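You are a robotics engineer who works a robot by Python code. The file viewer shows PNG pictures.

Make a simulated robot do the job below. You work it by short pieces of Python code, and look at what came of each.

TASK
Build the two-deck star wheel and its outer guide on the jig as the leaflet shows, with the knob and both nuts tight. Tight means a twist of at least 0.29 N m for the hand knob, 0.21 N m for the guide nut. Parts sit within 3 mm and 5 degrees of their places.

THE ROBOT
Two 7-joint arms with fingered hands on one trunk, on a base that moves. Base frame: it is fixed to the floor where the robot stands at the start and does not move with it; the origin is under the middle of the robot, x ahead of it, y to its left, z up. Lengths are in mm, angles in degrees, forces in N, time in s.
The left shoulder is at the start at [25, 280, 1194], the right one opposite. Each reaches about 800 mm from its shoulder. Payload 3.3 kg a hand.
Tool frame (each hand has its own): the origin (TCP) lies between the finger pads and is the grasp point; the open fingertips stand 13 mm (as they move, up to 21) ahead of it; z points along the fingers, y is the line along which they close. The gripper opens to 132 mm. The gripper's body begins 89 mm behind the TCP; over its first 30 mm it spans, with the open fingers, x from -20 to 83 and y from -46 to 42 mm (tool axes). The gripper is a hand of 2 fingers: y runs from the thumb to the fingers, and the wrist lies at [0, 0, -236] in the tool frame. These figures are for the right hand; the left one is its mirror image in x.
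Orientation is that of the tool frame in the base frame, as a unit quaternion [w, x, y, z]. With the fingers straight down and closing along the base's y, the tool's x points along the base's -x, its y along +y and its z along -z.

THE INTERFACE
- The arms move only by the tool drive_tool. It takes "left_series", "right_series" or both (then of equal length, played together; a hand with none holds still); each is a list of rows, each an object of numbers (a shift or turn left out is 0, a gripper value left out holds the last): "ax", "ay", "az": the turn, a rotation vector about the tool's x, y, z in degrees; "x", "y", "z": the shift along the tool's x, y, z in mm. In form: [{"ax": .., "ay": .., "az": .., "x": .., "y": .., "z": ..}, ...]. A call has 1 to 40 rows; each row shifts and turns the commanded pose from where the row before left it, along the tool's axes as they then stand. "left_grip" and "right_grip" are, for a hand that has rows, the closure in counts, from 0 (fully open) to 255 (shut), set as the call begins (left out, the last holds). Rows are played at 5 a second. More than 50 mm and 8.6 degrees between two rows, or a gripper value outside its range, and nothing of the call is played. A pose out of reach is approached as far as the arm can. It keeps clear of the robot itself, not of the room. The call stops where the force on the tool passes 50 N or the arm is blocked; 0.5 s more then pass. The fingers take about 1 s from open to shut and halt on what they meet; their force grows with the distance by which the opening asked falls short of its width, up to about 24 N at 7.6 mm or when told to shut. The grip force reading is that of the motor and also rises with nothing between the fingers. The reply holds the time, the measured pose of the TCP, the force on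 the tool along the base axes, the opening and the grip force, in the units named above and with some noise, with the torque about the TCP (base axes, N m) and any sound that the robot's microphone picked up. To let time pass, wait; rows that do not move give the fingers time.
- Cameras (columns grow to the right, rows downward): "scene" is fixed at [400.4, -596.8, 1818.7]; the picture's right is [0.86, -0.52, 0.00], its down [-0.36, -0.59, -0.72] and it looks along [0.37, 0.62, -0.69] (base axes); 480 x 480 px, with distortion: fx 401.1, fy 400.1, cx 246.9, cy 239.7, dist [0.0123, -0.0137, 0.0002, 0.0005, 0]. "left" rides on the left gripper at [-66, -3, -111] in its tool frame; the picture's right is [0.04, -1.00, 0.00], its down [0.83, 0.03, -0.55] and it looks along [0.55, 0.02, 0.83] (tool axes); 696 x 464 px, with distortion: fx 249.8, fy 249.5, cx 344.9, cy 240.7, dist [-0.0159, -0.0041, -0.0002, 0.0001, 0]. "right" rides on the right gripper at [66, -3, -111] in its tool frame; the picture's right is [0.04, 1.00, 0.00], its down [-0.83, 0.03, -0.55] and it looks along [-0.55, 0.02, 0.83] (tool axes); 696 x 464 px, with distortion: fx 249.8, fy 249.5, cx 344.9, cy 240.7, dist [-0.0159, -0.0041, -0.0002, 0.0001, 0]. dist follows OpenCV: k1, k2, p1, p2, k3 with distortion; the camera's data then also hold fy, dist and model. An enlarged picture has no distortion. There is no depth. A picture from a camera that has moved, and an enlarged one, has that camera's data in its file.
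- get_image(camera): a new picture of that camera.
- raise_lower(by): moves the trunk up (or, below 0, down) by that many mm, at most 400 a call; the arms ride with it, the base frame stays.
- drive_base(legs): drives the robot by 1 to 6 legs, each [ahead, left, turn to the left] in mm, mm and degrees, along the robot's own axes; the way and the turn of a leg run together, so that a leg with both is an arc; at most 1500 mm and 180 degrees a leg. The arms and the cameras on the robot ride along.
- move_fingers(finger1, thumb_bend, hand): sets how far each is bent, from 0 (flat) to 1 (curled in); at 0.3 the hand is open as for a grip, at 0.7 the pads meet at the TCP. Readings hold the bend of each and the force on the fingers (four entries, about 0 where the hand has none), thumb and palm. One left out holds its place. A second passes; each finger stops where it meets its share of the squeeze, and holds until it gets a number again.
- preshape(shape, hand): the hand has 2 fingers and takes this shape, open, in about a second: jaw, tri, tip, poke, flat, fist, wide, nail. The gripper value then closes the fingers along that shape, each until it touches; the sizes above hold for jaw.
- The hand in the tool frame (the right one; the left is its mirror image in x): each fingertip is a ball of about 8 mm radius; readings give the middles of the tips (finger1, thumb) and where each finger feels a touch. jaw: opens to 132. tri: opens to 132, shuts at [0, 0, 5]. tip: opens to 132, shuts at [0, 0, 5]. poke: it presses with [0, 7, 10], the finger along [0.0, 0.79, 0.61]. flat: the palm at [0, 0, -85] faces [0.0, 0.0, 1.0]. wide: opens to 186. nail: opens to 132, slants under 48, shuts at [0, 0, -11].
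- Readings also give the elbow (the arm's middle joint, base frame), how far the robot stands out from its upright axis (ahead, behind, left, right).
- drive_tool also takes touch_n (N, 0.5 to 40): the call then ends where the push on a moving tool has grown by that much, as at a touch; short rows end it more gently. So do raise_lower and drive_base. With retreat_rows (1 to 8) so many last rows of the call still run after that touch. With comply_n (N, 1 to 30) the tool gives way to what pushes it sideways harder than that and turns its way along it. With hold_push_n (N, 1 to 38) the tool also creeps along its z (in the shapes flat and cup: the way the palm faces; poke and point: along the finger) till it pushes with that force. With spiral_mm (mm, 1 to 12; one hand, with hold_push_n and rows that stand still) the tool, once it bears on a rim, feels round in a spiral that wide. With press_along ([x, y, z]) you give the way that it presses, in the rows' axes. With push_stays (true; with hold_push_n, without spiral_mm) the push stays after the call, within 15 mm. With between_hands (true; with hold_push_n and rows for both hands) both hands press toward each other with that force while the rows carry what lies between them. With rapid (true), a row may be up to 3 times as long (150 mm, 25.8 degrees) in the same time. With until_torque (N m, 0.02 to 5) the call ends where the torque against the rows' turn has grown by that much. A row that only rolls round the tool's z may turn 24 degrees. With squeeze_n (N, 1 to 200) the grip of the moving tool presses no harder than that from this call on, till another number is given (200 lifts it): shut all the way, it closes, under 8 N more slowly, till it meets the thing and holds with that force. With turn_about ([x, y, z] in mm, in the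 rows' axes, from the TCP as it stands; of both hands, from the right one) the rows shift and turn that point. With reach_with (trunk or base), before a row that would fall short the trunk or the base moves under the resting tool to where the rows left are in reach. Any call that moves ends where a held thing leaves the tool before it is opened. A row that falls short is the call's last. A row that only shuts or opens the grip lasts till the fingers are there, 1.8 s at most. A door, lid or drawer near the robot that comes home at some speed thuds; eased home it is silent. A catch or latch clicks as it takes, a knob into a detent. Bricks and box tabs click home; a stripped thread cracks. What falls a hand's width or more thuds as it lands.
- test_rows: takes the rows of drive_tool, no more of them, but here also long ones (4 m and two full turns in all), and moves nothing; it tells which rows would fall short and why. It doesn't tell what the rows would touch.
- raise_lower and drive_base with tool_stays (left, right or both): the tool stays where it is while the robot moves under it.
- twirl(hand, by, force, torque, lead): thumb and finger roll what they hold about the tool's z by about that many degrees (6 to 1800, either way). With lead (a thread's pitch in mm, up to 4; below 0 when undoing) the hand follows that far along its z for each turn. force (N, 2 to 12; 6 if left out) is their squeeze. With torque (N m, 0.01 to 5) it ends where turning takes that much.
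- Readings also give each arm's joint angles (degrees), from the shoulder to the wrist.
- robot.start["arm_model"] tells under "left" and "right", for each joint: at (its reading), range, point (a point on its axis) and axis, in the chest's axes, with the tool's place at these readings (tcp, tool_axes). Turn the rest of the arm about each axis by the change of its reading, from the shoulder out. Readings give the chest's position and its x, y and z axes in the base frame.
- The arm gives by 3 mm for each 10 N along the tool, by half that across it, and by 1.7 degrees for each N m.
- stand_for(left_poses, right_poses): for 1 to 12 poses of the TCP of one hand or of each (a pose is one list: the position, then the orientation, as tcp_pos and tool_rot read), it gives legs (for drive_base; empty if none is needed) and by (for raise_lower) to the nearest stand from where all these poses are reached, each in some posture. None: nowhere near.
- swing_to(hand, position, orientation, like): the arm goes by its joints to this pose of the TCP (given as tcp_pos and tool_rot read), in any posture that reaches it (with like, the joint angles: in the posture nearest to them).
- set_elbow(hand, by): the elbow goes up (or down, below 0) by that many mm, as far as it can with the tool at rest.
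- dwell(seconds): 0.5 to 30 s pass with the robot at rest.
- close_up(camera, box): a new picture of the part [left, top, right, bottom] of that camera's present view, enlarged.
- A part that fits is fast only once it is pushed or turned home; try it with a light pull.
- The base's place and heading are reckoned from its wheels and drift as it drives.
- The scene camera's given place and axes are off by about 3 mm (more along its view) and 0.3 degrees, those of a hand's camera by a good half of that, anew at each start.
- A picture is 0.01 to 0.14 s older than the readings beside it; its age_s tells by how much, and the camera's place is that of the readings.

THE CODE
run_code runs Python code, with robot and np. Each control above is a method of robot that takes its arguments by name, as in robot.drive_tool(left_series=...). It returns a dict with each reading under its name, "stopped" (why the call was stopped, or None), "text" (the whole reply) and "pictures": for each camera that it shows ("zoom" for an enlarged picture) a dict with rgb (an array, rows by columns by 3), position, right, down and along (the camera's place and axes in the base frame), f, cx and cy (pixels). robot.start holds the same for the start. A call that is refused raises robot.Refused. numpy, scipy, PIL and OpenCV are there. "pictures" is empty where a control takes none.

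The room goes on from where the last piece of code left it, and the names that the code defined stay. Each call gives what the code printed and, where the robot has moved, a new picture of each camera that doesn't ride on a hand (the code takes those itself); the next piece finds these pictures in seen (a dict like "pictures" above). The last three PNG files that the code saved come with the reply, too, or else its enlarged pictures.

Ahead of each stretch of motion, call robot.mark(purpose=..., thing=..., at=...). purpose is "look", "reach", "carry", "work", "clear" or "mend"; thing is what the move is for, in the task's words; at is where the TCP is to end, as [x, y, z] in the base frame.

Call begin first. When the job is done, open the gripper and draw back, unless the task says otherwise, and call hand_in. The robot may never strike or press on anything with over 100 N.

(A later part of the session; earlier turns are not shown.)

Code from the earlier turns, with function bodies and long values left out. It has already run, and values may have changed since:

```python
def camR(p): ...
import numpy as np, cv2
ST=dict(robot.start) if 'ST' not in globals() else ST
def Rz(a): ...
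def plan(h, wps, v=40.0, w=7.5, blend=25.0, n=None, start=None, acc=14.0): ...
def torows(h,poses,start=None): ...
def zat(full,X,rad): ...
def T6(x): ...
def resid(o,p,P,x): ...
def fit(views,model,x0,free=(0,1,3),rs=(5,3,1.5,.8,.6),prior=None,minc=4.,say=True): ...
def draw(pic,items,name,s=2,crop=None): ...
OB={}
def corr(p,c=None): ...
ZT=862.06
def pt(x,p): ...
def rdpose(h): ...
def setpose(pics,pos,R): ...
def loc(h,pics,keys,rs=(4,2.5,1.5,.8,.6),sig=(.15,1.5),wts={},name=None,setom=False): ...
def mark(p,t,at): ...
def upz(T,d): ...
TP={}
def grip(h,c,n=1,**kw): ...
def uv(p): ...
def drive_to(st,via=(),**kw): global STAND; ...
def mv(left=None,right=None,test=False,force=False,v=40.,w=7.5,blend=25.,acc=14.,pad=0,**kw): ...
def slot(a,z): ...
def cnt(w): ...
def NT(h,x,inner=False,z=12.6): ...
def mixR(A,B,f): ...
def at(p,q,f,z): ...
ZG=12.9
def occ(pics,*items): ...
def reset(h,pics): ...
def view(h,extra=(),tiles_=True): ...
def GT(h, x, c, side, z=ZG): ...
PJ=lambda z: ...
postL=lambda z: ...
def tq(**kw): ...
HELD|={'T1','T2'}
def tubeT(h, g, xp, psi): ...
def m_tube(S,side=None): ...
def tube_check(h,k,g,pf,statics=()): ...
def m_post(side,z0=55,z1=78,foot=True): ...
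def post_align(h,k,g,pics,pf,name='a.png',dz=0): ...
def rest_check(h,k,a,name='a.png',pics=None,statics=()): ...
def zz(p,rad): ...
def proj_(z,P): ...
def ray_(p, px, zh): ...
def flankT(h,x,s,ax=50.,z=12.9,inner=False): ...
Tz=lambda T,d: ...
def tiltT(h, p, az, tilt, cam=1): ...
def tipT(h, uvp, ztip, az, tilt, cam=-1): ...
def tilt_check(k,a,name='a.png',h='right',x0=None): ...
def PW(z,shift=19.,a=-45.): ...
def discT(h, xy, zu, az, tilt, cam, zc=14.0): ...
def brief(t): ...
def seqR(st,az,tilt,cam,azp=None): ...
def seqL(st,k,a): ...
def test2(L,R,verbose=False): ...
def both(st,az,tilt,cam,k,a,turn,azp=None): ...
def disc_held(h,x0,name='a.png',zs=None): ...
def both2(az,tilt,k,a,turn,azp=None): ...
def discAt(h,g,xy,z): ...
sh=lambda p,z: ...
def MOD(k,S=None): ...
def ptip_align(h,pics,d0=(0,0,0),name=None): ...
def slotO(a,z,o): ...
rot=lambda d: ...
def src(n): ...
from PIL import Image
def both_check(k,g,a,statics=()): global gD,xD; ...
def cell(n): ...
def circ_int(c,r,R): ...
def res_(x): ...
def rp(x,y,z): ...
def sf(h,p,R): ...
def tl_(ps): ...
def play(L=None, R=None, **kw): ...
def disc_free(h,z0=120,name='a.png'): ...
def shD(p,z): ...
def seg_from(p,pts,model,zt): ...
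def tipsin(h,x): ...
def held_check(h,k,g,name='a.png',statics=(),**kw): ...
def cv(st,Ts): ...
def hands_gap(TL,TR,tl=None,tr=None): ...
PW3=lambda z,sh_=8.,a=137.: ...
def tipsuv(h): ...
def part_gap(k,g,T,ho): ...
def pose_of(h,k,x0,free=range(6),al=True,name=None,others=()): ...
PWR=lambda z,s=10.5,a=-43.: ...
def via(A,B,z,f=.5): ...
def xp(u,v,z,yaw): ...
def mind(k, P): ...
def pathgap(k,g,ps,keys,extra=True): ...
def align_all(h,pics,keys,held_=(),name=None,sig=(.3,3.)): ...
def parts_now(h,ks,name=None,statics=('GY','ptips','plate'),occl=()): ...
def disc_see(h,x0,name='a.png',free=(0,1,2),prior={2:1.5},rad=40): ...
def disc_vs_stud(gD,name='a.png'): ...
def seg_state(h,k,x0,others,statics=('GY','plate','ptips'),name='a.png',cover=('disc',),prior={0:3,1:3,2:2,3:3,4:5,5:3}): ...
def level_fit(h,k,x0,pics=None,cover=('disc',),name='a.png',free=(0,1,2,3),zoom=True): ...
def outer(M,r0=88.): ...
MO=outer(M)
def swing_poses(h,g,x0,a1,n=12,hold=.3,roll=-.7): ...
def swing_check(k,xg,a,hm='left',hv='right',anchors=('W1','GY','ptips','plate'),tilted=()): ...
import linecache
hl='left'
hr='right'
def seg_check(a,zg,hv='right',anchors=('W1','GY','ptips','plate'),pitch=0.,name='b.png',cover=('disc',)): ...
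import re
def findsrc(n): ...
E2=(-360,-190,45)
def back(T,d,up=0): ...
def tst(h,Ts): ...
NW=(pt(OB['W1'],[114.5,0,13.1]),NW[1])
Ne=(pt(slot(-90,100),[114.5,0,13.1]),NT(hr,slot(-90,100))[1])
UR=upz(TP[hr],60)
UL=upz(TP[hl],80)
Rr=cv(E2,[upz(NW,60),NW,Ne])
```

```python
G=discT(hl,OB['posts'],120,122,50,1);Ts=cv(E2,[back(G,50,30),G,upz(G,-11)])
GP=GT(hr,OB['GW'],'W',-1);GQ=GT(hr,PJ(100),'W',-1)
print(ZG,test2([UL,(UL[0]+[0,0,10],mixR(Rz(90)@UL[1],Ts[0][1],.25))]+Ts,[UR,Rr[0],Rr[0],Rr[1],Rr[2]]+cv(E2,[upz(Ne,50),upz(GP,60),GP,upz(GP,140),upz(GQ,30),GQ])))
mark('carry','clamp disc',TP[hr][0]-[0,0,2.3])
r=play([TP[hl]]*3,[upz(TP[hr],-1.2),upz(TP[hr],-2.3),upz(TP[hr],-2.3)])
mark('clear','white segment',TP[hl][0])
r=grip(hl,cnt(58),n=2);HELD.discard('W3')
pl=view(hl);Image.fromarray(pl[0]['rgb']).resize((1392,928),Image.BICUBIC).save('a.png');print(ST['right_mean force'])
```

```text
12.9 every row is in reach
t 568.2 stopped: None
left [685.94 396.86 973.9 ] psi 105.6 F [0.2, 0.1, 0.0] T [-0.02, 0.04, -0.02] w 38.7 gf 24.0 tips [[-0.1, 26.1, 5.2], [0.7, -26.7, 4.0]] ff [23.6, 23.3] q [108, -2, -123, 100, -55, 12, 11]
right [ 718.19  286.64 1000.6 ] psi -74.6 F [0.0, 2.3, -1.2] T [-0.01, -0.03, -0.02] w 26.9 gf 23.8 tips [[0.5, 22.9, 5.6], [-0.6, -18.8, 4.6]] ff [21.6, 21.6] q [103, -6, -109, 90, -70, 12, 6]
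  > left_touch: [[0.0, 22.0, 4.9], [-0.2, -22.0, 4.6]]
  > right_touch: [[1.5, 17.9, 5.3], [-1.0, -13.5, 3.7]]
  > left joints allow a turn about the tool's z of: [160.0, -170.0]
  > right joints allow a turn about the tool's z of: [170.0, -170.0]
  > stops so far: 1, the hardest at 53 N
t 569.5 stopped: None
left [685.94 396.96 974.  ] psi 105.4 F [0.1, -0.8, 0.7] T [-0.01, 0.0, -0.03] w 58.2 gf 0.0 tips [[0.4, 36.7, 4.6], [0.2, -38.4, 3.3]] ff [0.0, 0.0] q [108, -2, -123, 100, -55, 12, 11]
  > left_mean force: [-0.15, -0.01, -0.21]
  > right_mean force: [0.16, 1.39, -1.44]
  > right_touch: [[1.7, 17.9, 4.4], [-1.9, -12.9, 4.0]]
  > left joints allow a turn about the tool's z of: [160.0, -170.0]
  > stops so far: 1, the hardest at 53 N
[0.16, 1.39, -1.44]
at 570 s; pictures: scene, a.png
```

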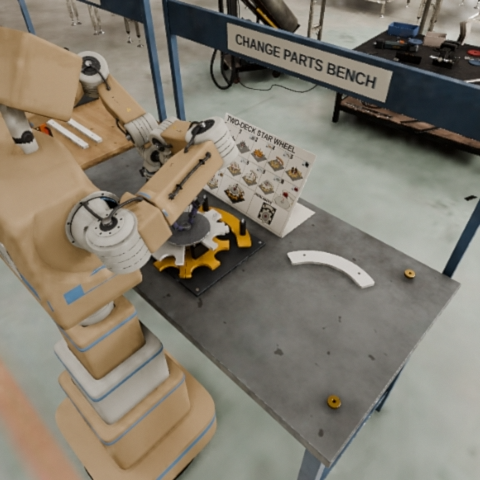

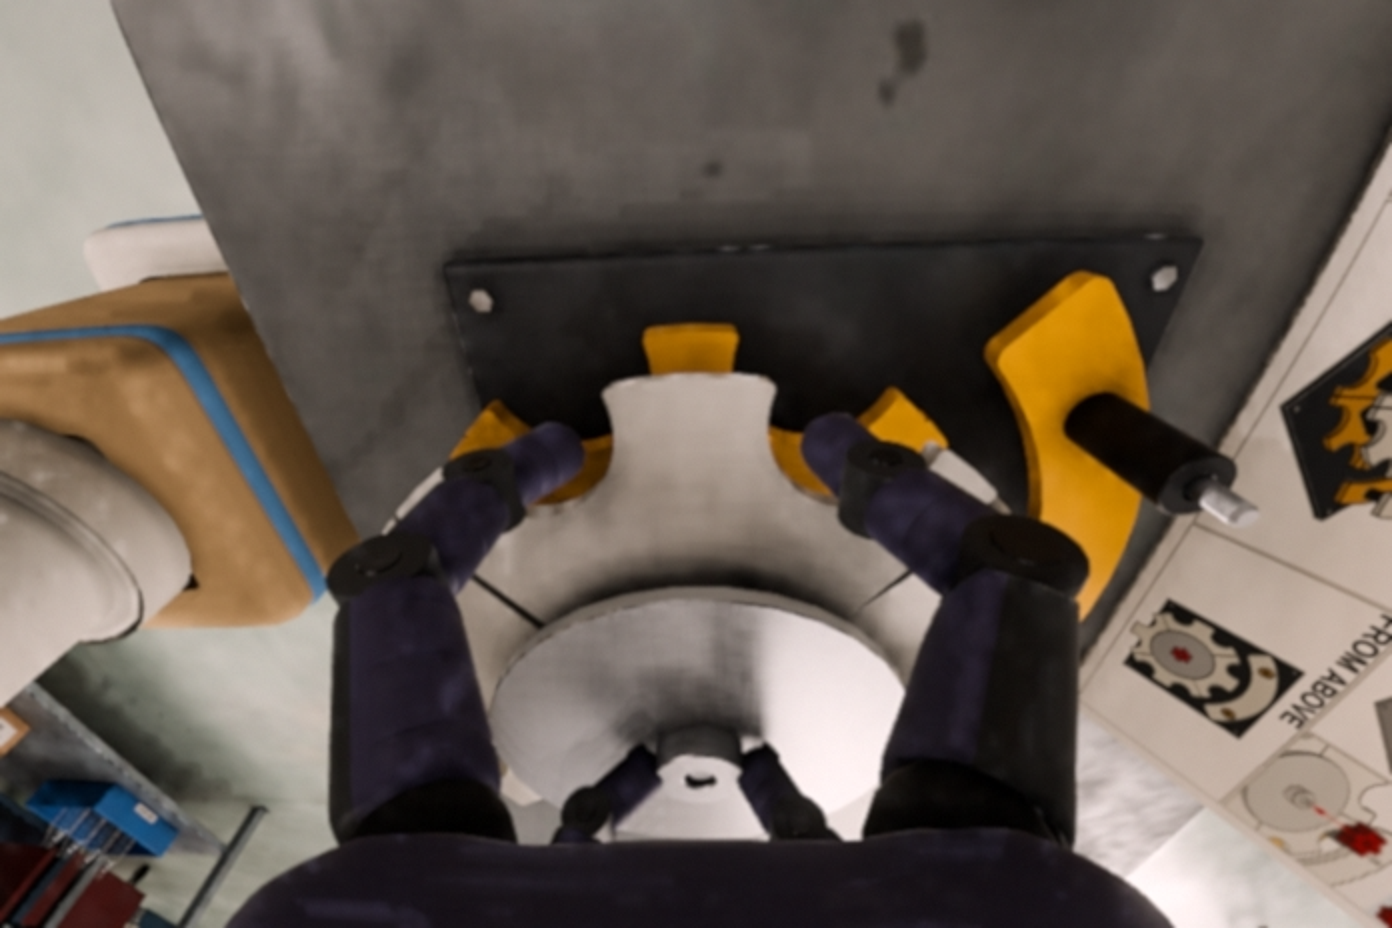

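```python
mark('clear','clamp disc',TP[hr][0]+[0,0,60])
r=grip(hr,cnt(60),n=2);HELD.discard('disc')
TP[hl]=rdpose(hl);TP[hr]=rdpose(hr)
UR=upz(TP[hr],55);UL=upz(TP[hl],75);Rr=cv(E2,[upz(NW,65)]);Ts=cv(E2,[back(G,50,30)])
midL=(at(UL[0],Ts[0][0],.15,205),mixR(Rz(90)@UL[1],Ts[0][1],.25))
WL=[UL,midL,Ts[0]];WR=[UR,Rr[0]]
N=max(len(plan(hl,WL,start=TP[hl])),len(plan(hr,WR,start=TP[hr])));PL=plan(hl,WL,start=TP[hl]);PR=plan(hr,WR,start=TP[hr],v=30);PR=PR+[PR[-1]]*(len(PL)-len(PR))
print(len(PL),len(PR),'gap',[int(hands_gap(a,b)) for a,b in zip(PL,PR)]);print(test2(PL,PR))
pl=view(hl);pr=view(hr);Image.fromarray(np.vstack([pl[0]['rgb'],pr[0]['rgb']])).save('a.png')
```

```text
t 571.8 stopped: None
right [ 718.2   287.14 1000.6 ] psi -74.6 F [0.3, -0.3, 0.8] T [-0.03, -0.03, 0.03] w 59.9 gf 0.1 tips [[-0.4, 37.8, 4.8], [0.4, -38.4, 4.7]] ff [0.0, 0.8] q [103, -6, -109, 90, -70, 12, 6]
  > left_mean force: [0.0, 0.05, -0.1]
  > right_mean force: [0.1, 0.14, 0.46]
  > right_touch: [-, [5.2, -42.0, 14.7]]
  > right joints allow a turn about the tool's z of: [170.0, -170.0]
  > stops so far: 1, the hardest at 53 N
29 29 gap [76, 76, 77, 95, 117, 140, 163, 184, 204, 215, 214, 207, 202, 198, 195, 194, 194, 194, 188, 180, 172, 165, 160, 155, 143, 131, 121, 115, 113]
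every row is in reach
at 572 s; pictures: scene, a.png
```

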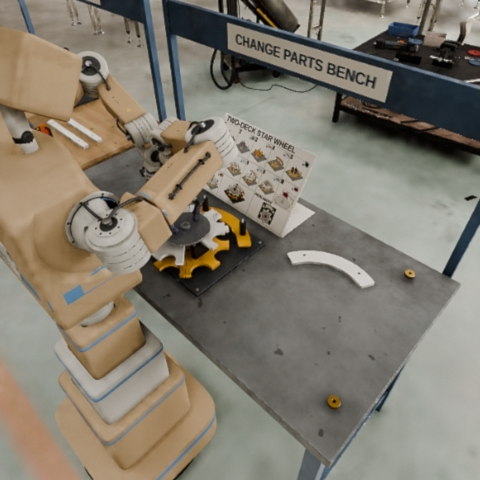

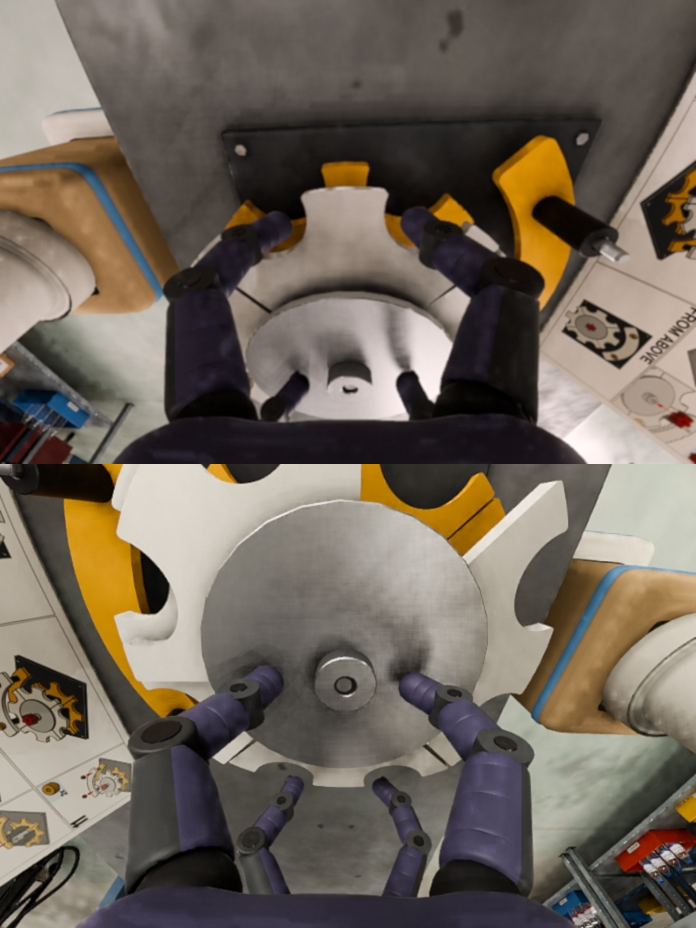

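```python
mark('reach','clamp disc',Ts[0][0])
r=play(PL,PR)
mark('reach','white segment',upz(NW,65)[0])
r=drive_to(E2)
pl=view(hl);pr=view(hr);Image.fromarray(np.vstack([pl[0]['rgb'],pr[0]['rgb']])).resize((1044,1392),Image.BICUBIC).save('a.png')
```

```text
t 578.7 stopped: None
left [ 780.82  259.59 1061.8 ] psi -87.7 F [0.3, 0.8, -0.1] T [-0.04, 0.0, 0.0] w 58.3 gf 0.0 tips [[0.4, 36.7, 4.6], [0.2, -38.4, 3.3]] ff [0.0, 0.1] q [80, 11, -82, 75, -54, 20, 143]
right [ 815.29  117.22 1048.9 ] psi -72.7 F [0.5, 0.5, -0.2] T [0.0, 0.01, 0.0] w 60.1 gf 0.0 tips [[-0.4, 37.8, 4.8], [0.4, -38.4, 4.7]] ff [0.0, 0.0] q [114, 26, -117, 103, -69, 17, -16]
  > left joints allow a turn about the tool's z of: [360.0, -50.0]
  > right joints allow a turn about the tool's z of: [190.0, -160.0]
  > stops so far: 1, the hardest at 53 N
[[-102.5, -208.8, 44.98]] now at [-358.86 -195.02   45.72]
t 581.2 stopped: None
left [ 685.12  316.26 1060.2 ] psi -41.6 F [-0.5, 0.1, 0.2] T [-0.04, 0.0, -0.03] w 58.3 gf 0.1 tips [[0.4, 36.7, 4.6], [0.2, -38.4, 3.3]] ff [0.0, 0.1] q [80, 11, -82, 74, -54, 21, 143]
right [ 810.61  239.85 1048.  ] psi -27.2 F [-0.9, 0.2, -0.7] T [0.03, 0.02, 0.0] w 60.1 gf 0.1 tips [[-0.4, 37.8, 4.8], [0.4, -38.4, 4.7]] ff [0.0, 0.0] q [114, 26, -117, 103, -69, 17, -16]
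  > stops so far: 1, the hardest at 53 N
at 581 s; pictures: scene, a.png
```

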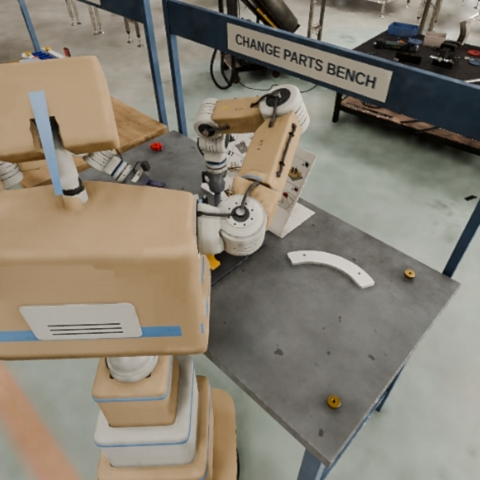

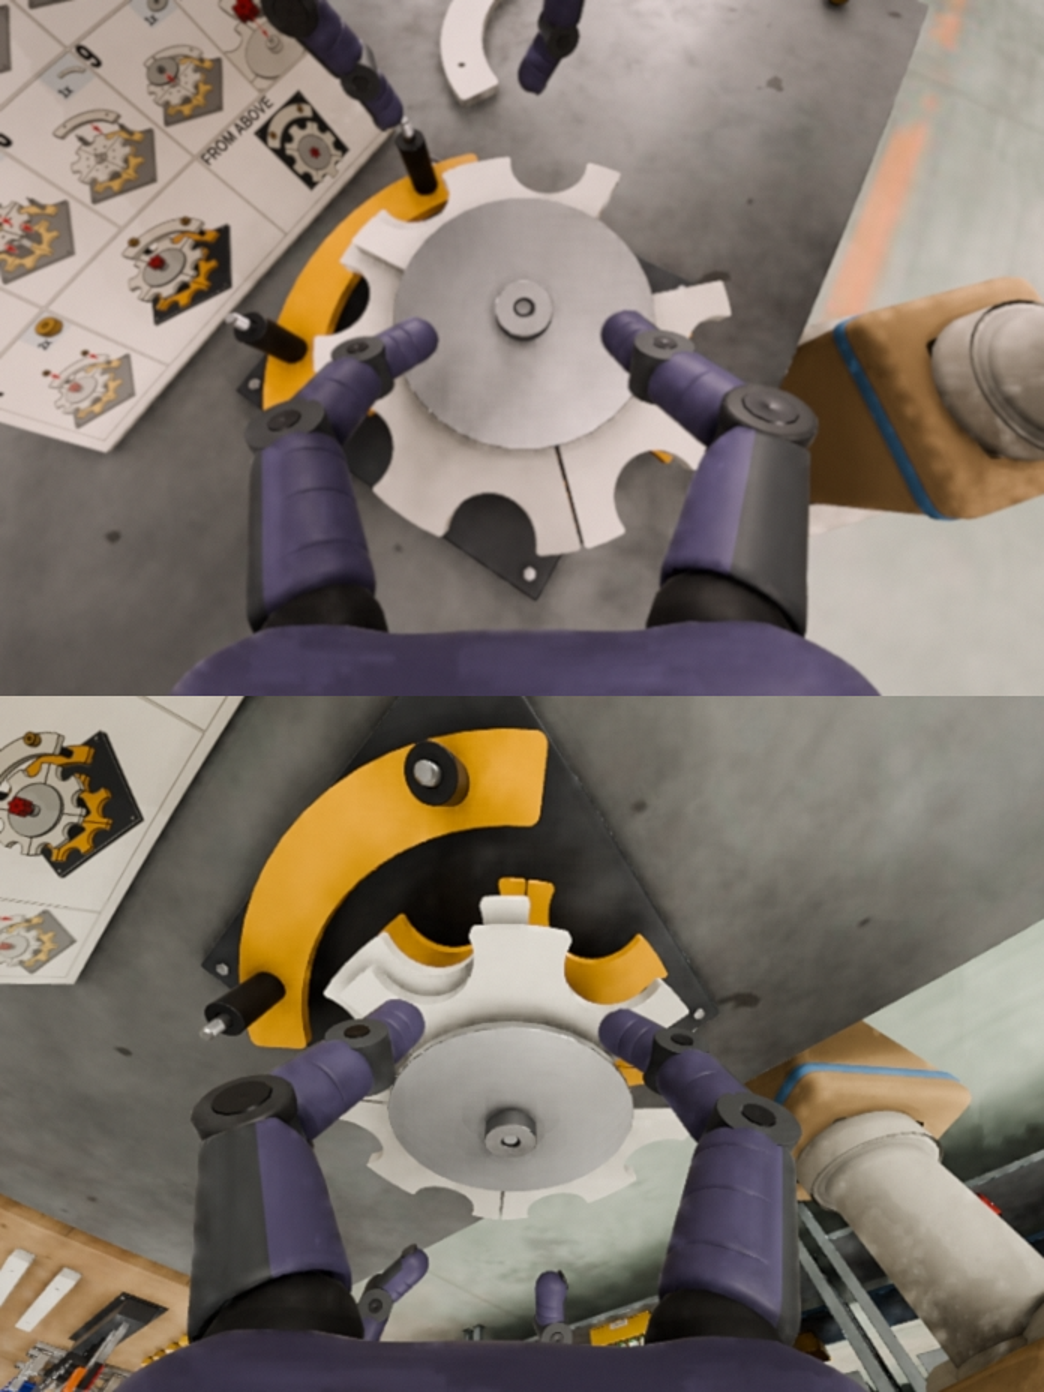

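```python
pr=view(hr);reset(hr,pr);occ(pr,('disc',OB['disc']),('W1',OB['W1']),('W2',OB['W2']))
loc(hr,pr,['GY','plate','ptips'],rs=(8,5,3,2,1.2,.8,.6),sig=(.5,8.),setom=True,name='b.png')
occ(pr,('disc',OB['disc']))
x1,O1=fit(pr,MO,OB['W1'],free=(0,1,2,3),rs=(3,2,1.2,.8,.5),minc=2.5,prior={2:.5});print('W1',(x1-OB['W1']).round(2))
xd_r,Od=fit(pr,MOD('disc'),np.array([718,286.1,ZT+117,0,0,0]),free=(0,1,2,4,5),rs=(5,3,2,1,.6),prior={0:.6,1:.6});print(xd_r[2]-ZT)
draw(pr[0],[(MO,x1,O1[0]),(MOD('disc'),xd_r,Od[0]),(MOD('GY'),OB['GY']),(MOD('plate'),OB['plate']),(MOD('ptips'),OB['ptips'])],'b.png',s=2)
pl=view(hl);reset(hl,pl);occ(pl,('disc',xd_r),('W2',OB['W2']),('W3',OB['W3']),('W4',OB['W4']))
OB['W1']=x1.copy();OB['W1'][2]=ZT+110
loc(hl,pl,['GY','plate','ptips','W1'],rs=(5,3,2,1.2,.8,.6),sig=(.3,4.))
occ(pl);xd,Od=fit(pl,MOD('disc'),xd_r,free=(0,1,2,4,5),rs=(4,3,2,1,.6));print(xd[2]-ZT,uv(xd[:3]))
draw(pl[0],[(MO,x1),(MOD('disc'),xd,Od[0]),(MOD('GY'),OB['GY']),(MOD('plate'),OB['plate']),(MOD('ptips'),OB['ptips'])],'a.png',s=2)
```

```text
loc right [ 811.5   238.66 1049.  ] psi -26.93 lean [-0.35  0.1 ] | -readings [ 1.53 -0.55  0.68] [0.14 0.02 0.16] | -planned [ 1.53 -0.55  0.68] | {'GY': (145, 0.09), 'plate': (98, 0.31), 'ptips': (46, 0.18)}
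OM [-3.88 -5.95 -1.07]
fit [709.71 289.87 972.56 -27.57   0.     0.  ] n 63/102 inl 58 med 0.054
W1 [ 0.71 -1.46  0.5  -0.21  0.    0.  ]
fit [717.58 285.02 981.13   0.    -4.99  -2.36] n 108/150 inl 71 med 0.155
119.06609765096835
loc left [ 687.41  315.53 1062.88] psi -41.54 lean [ 32.57 -29.54] | -readings [0.61 0.49 2.37] [-0.04  0.12 -0.14] | -planned [0.61 0.49 2.37] | {'GY': (72, 0.05), 'plate': (59, 0.38), 'ptips': (43, 0.52), 'W1': (101, 0.08)}
fit [718.93 284.54 981.77   0.    -5.73  -2.66] n 106/150 inl 86 med 0.130
119.71377118257703 [ 0.36 -1.86]
at 581 s; pictures: b.png, a.png
```

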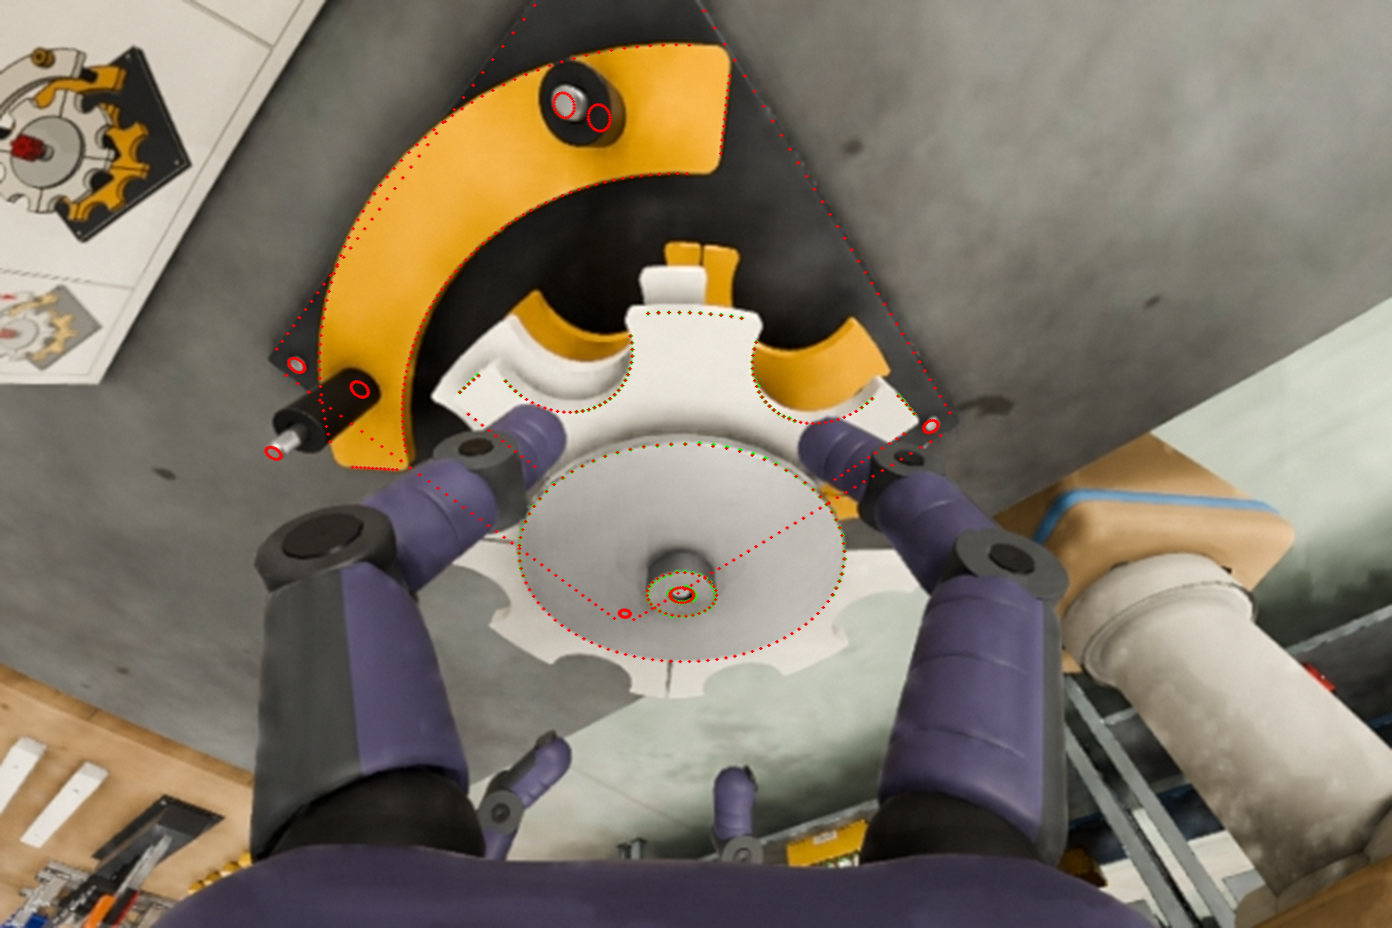

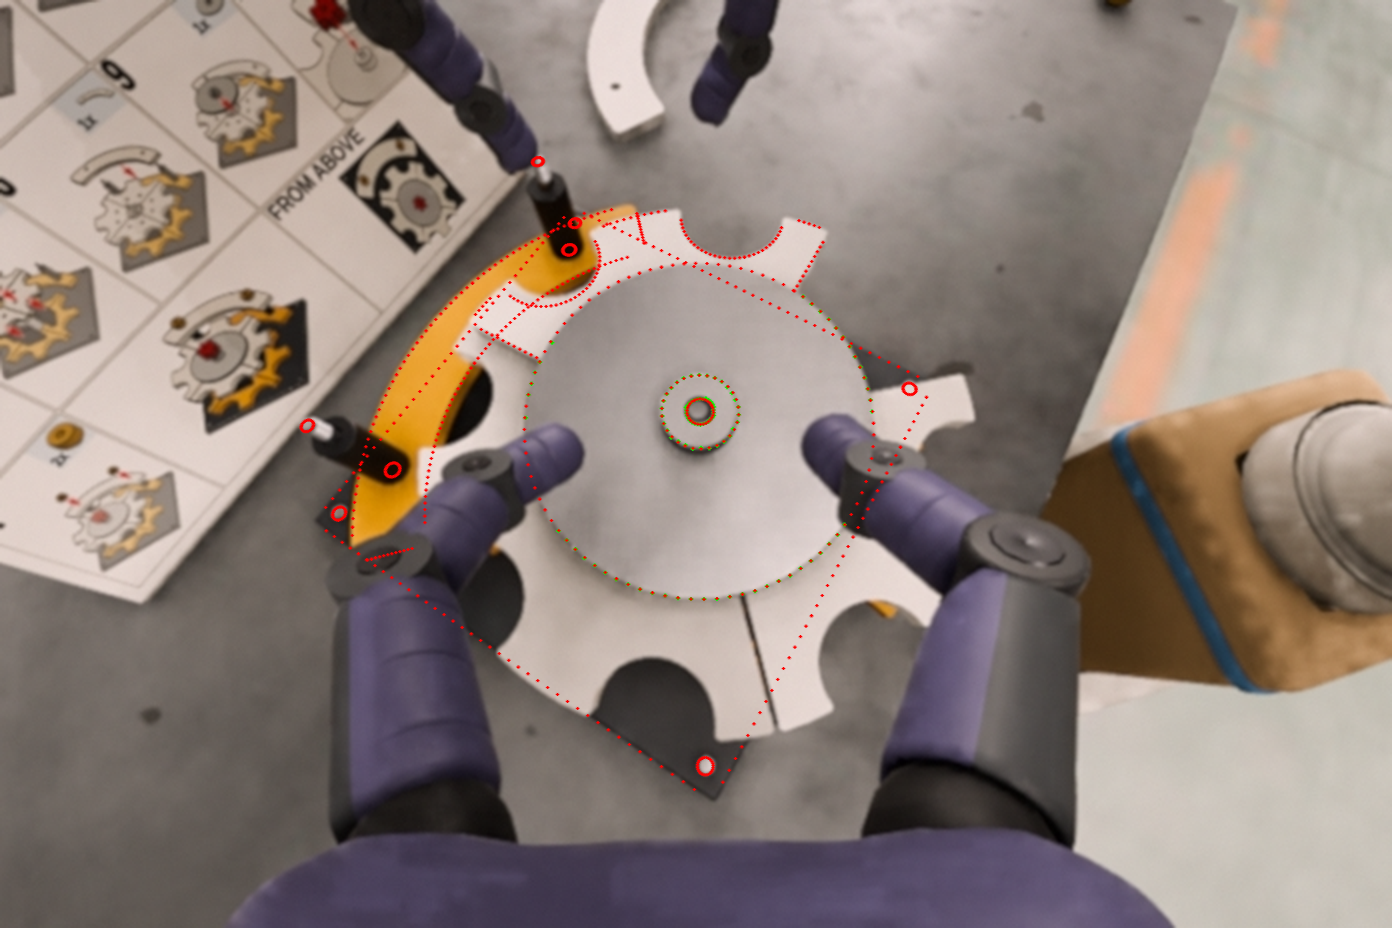

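```python
OB['disc']=xd.copy()
def bossT(h,x,az,tilt,zc=14.,d=0.):
    p,R=tiltT(h,pt(x,[0,0,zc]),az,tilt,1);a=R[:,2].copy();a[2]=0;a/=np.linalg.norm(a);return p+a*d-R@np.array([0,0,5.]),R
G=bossT(hl,xd,124,54,14.4);N0=(pt(OB['W1'],[114.5,0,13.1]),NT(hr,OB['W1'])[1])
mark('reach','clamp disc',G[0])
r=mv(left=[back(G,8,9)],right=[upz(N0,15)],v=16,acc=5,blend=10,left_grip=cnt(52))
def disc_rel(h,x0,name='a.png',free=(0,1,2,4,5)):
    pics=view(h);reset(h,pics);occ(pics);z=zat(pics[0],pt(x0,[0,0,14]),36);setpose([z],pics[0]['position'],camR(pics[0]));z['caps']=pics[0]['caps'];pics.append(z);M=MOD('disc');best=None
    for d in[(0,0,0),(2,0,0),(-2,0,0),(0,2,0),(0,-2,0),(0,0,2),(0,0,-2)]:
        x,O=fit(pics,M,x0+np.r_[d,0,0,0],free=free,rs=(3,2,1,.6,.4),say=False);n=(np.abs(resid(O[0],corr(pics[0]),M[0],x))<.15).sum()
        if best is None or n>best[0]:best=(n,x,O[0])
    n,x,O=best;R_,t_=T6(x);Q=[R_.T@(TP[h][0]+TP[h][1]@np.array(t)-t_) for t in ST[h+'_fingertips']];a=R_.T@TP[h][1][:,2];a[2]=0;a/=np.linalg.norm(a)
    print('disc',x.round(2),'inl',n,'under %.1f'%(x[2]-ZT),'tips: past centre',[round(float(q@a),1) for q in Q],'side',[round(float(q[0]*a[1]-q[1]*a[0]),1) for q in Q],'height',[round(float(q[2]),1) for q in Q])
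    if name:draw(pics[0],[(M,x,O)],name,s=2)
    return x,pics
xdl,pl=disc_rel(hl,xd)
pr=view(hr);reset(hr,pr);occ(pr,('disc',OB['disc']))
x1r,O1=fit(pr,MO,OB['W1'],free=(0,1,2,3),rs=(3,2,1.2,.8,.5),minc=2.5,prior={2:1.});print((x1r-OB['W1']).round(2));tipsin(hr,x1r);draw(pr[0],[(MO,x1r,O1[0])],'b.png',s=2)
```

```text
7 rows t 583.4 stopped: None
left [ 709.59  291.72 1010.6 ] psi -40.7 F [-0.5, -0.3, 0.0] T [-0.02, -0.01, -0.02] w 51.5 gf 0.0 tips [[0.2, 33.4, 5.0], [0.2, -36.1, 4.7]] ff [0.1, 0.0] q [71, 7, -83, 69, -47, 18, 138]
right [810.61 238.13 998.9 ] psi -27.7 F [0.8, -0.2, 0.5] T [0.01, 0.01, -0.01] w 60.1 gf 0.1 tips [[-0.4, 37.8, 4.8], [0.4, -38.4, 4.7]] ff [0.0, 0.0] q [108, 25, -119, 102, -66, 10, -16]
  > left joints allow a turn about the tool's z of: [360.0, -60.0]
  > right joints allow a turn about the tool's z of: [190.0, -160.0]
  > stops so far: 1, the hardest at 53 N
disc [719.56 284.82 980.11   0.    -5.43  -2.79] inl 56 under 118.0 tips: past centre [-5.5, -4.3] side [-33.0, 36.4] height [27.1, 29.0]
fit [709.47 282.57 974.28 -24.71   0.     0.  ] n 44/102 inl 36 med 0.040
[-0.24 -7.3   2.22  2.86  0.    0.  ]
tips in part [107.8 -37.2  20.9] [112.5  38.9  21.1] COM off the grip line -35.3
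at 583 s; pictures: scene, a.png, b.png
```

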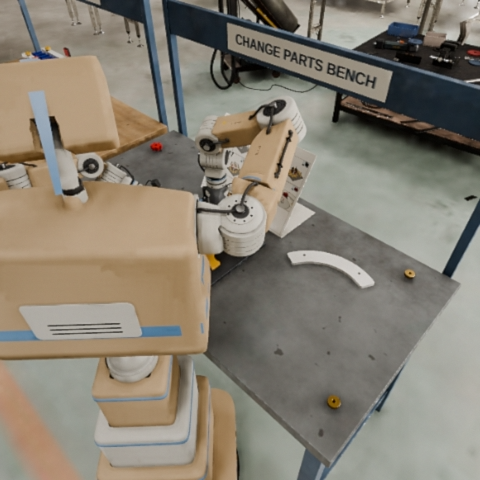

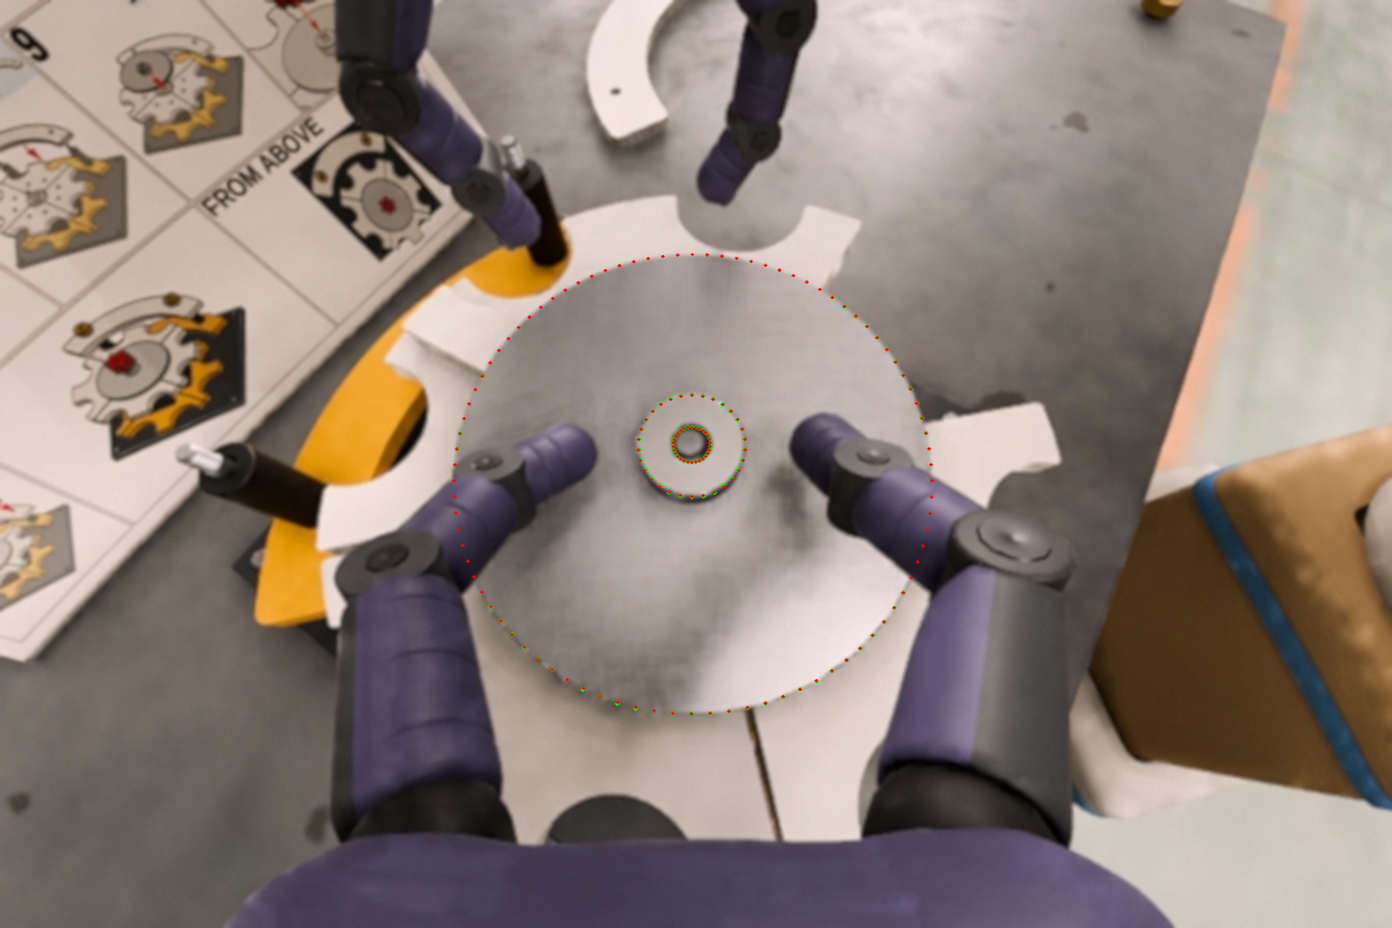

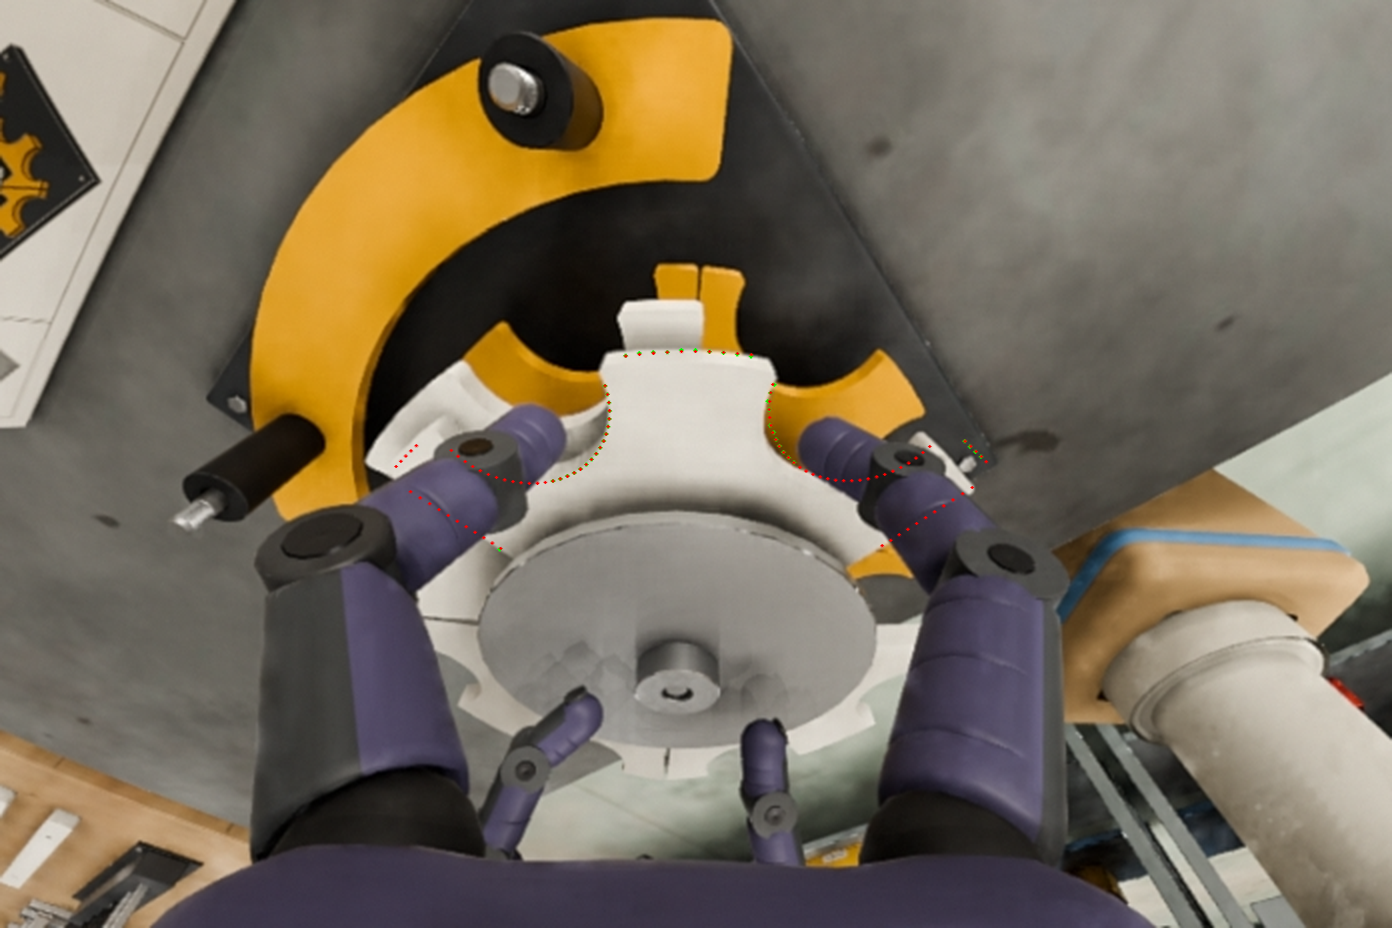

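```python
pr=view(hr);reset(hr,pr);occ(pr,('disc',OB['disc']),('W1',OB['W1']),('W2',OB['W2']))
loc(hr,pr,['GY','plate','ptips','Y3'],rs=(4,3,2,1.2,.8,.6),sig=(.3,3.))
occ(pr,('disc',OB['disc']))
z=zat(pr[0],pt(OB['W1'],[100,0,10]),75);setpose([z],pr[0]['position'],camR(pr[0]));z['caps']=pr[0]['caps'];occ([z],('disc',OB['disc']))
x1r,O1=fit([z],MO,OB['W1'],free=(0,1,2,3),rs=(1.5,1.,.8,.5),minc=2.,prior={0:1,1:1,2:.3,3:.3});print((x1r-OB['W1']).round(2));tipsin(hr,x1r);draw(z,[(MO,x1r,O1[0])],'b.png',s=2)
```

```text
loc right [ 810.28  237.66 1000.83] psi -27.62 lean [ 0.29 -0.24] | -readings [0.52 0.62 0.79] [-0.23 -0.07 -0.01] | -planned [0.52 0.62 0.79] | {'GY': (127, 0.11), 'plate': (72, 0.32), 'ptips': (48, 0.23), 'Y3': (38, 0.21)}
fit [709.42 287.1  972.85 -26.1    0.     0.  ] n 45/102 inl 24 med 0.186
[-0.29 -2.77  0.79  1.47  0.    0.  ]
tips in part [110.9 -37.8  23.2] [113.8  38.3  23.2] COM off the grip line -37.6
at 583 s; pictures: b.png
```

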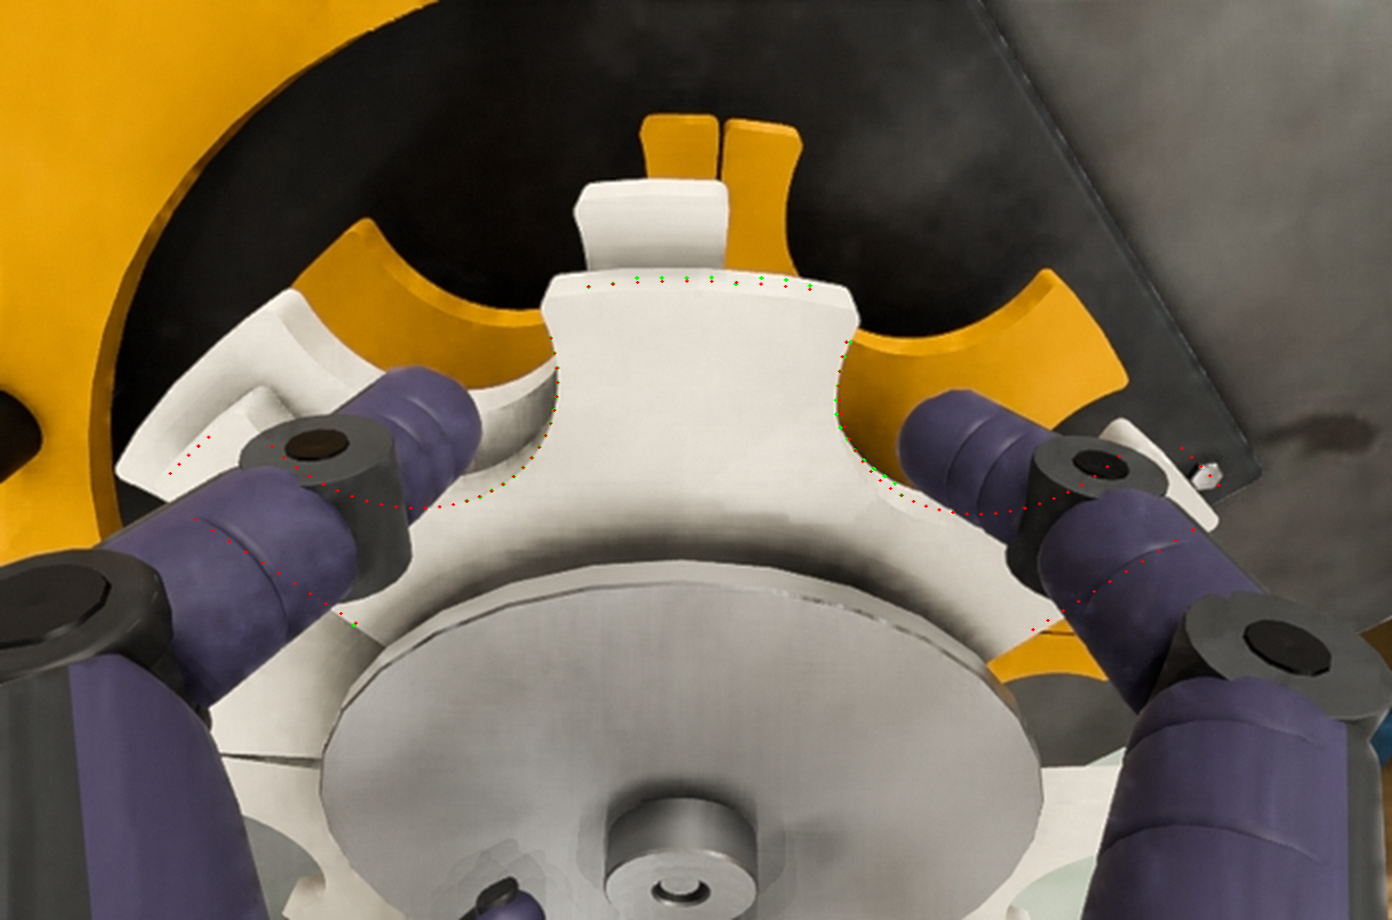

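```python
draw(z,[(MO,OB['W1']),(outer(MOD('W2')),OB['W2']),(MOD('Y3'),OB['Y3'])],'b.png',s=2);tipsin(hr,OB['W1'])
TRloc=TP[hr]
pl2=view(hl);reset(hl,pl2);occ(pl2,('disc',OB['disc']),('W2',OB['W2']),('W3',OB['W3']),('W4',OB['W4']))
loc(hl,pl2,['GY','plate','ptips'],rs=(4,3,2,1.2,.8,.6),sig=(.3,3.));occ(pl2,('disc',OB['disc']))
z2=zat(pl2[0],pt(OB['W1'],[100,0,10]),95);setpose([z2],pl2[0]['position'],camR(pl2[0]));z2['caps']=pl2[0]['caps'];occ([z2],('disc',OB['disc']))
x1l,O1=fit([z2],MO,OB['W1'],free=(0,1,3),rs=(3,2,1.2,.8,.5),minc=2.5);print((x1l-OB['W1']).round(2));draw(z2,[(MO,x1l,O1[0])],'a.png',s=2)
```

```text
tips in part [112.9 -37.6  24. ] [113.8  38.6  24. ] COM off the grip line -38.6
loc left [ 709.49  291.76 1011.37] psi -40.77 lean [ 35.21 -30.22] | -readings [-0.62  0.08  0.95] [ 0.04  0.01 -0.02] | -planned [-0.62  0.08  0.95] | {'GY': (53, 0.1), 'plate': (40, 0.15), 'ptips': (48, 0.06)}
fit [709.81 290.88 972.06 -27.74   0.     0.  ] n 87/102 inl 82 med 0.056
[ 0.1   1.01  0.   -0.17  0.    0.  ]
at 583 s; pictures: b.png, a.png
```

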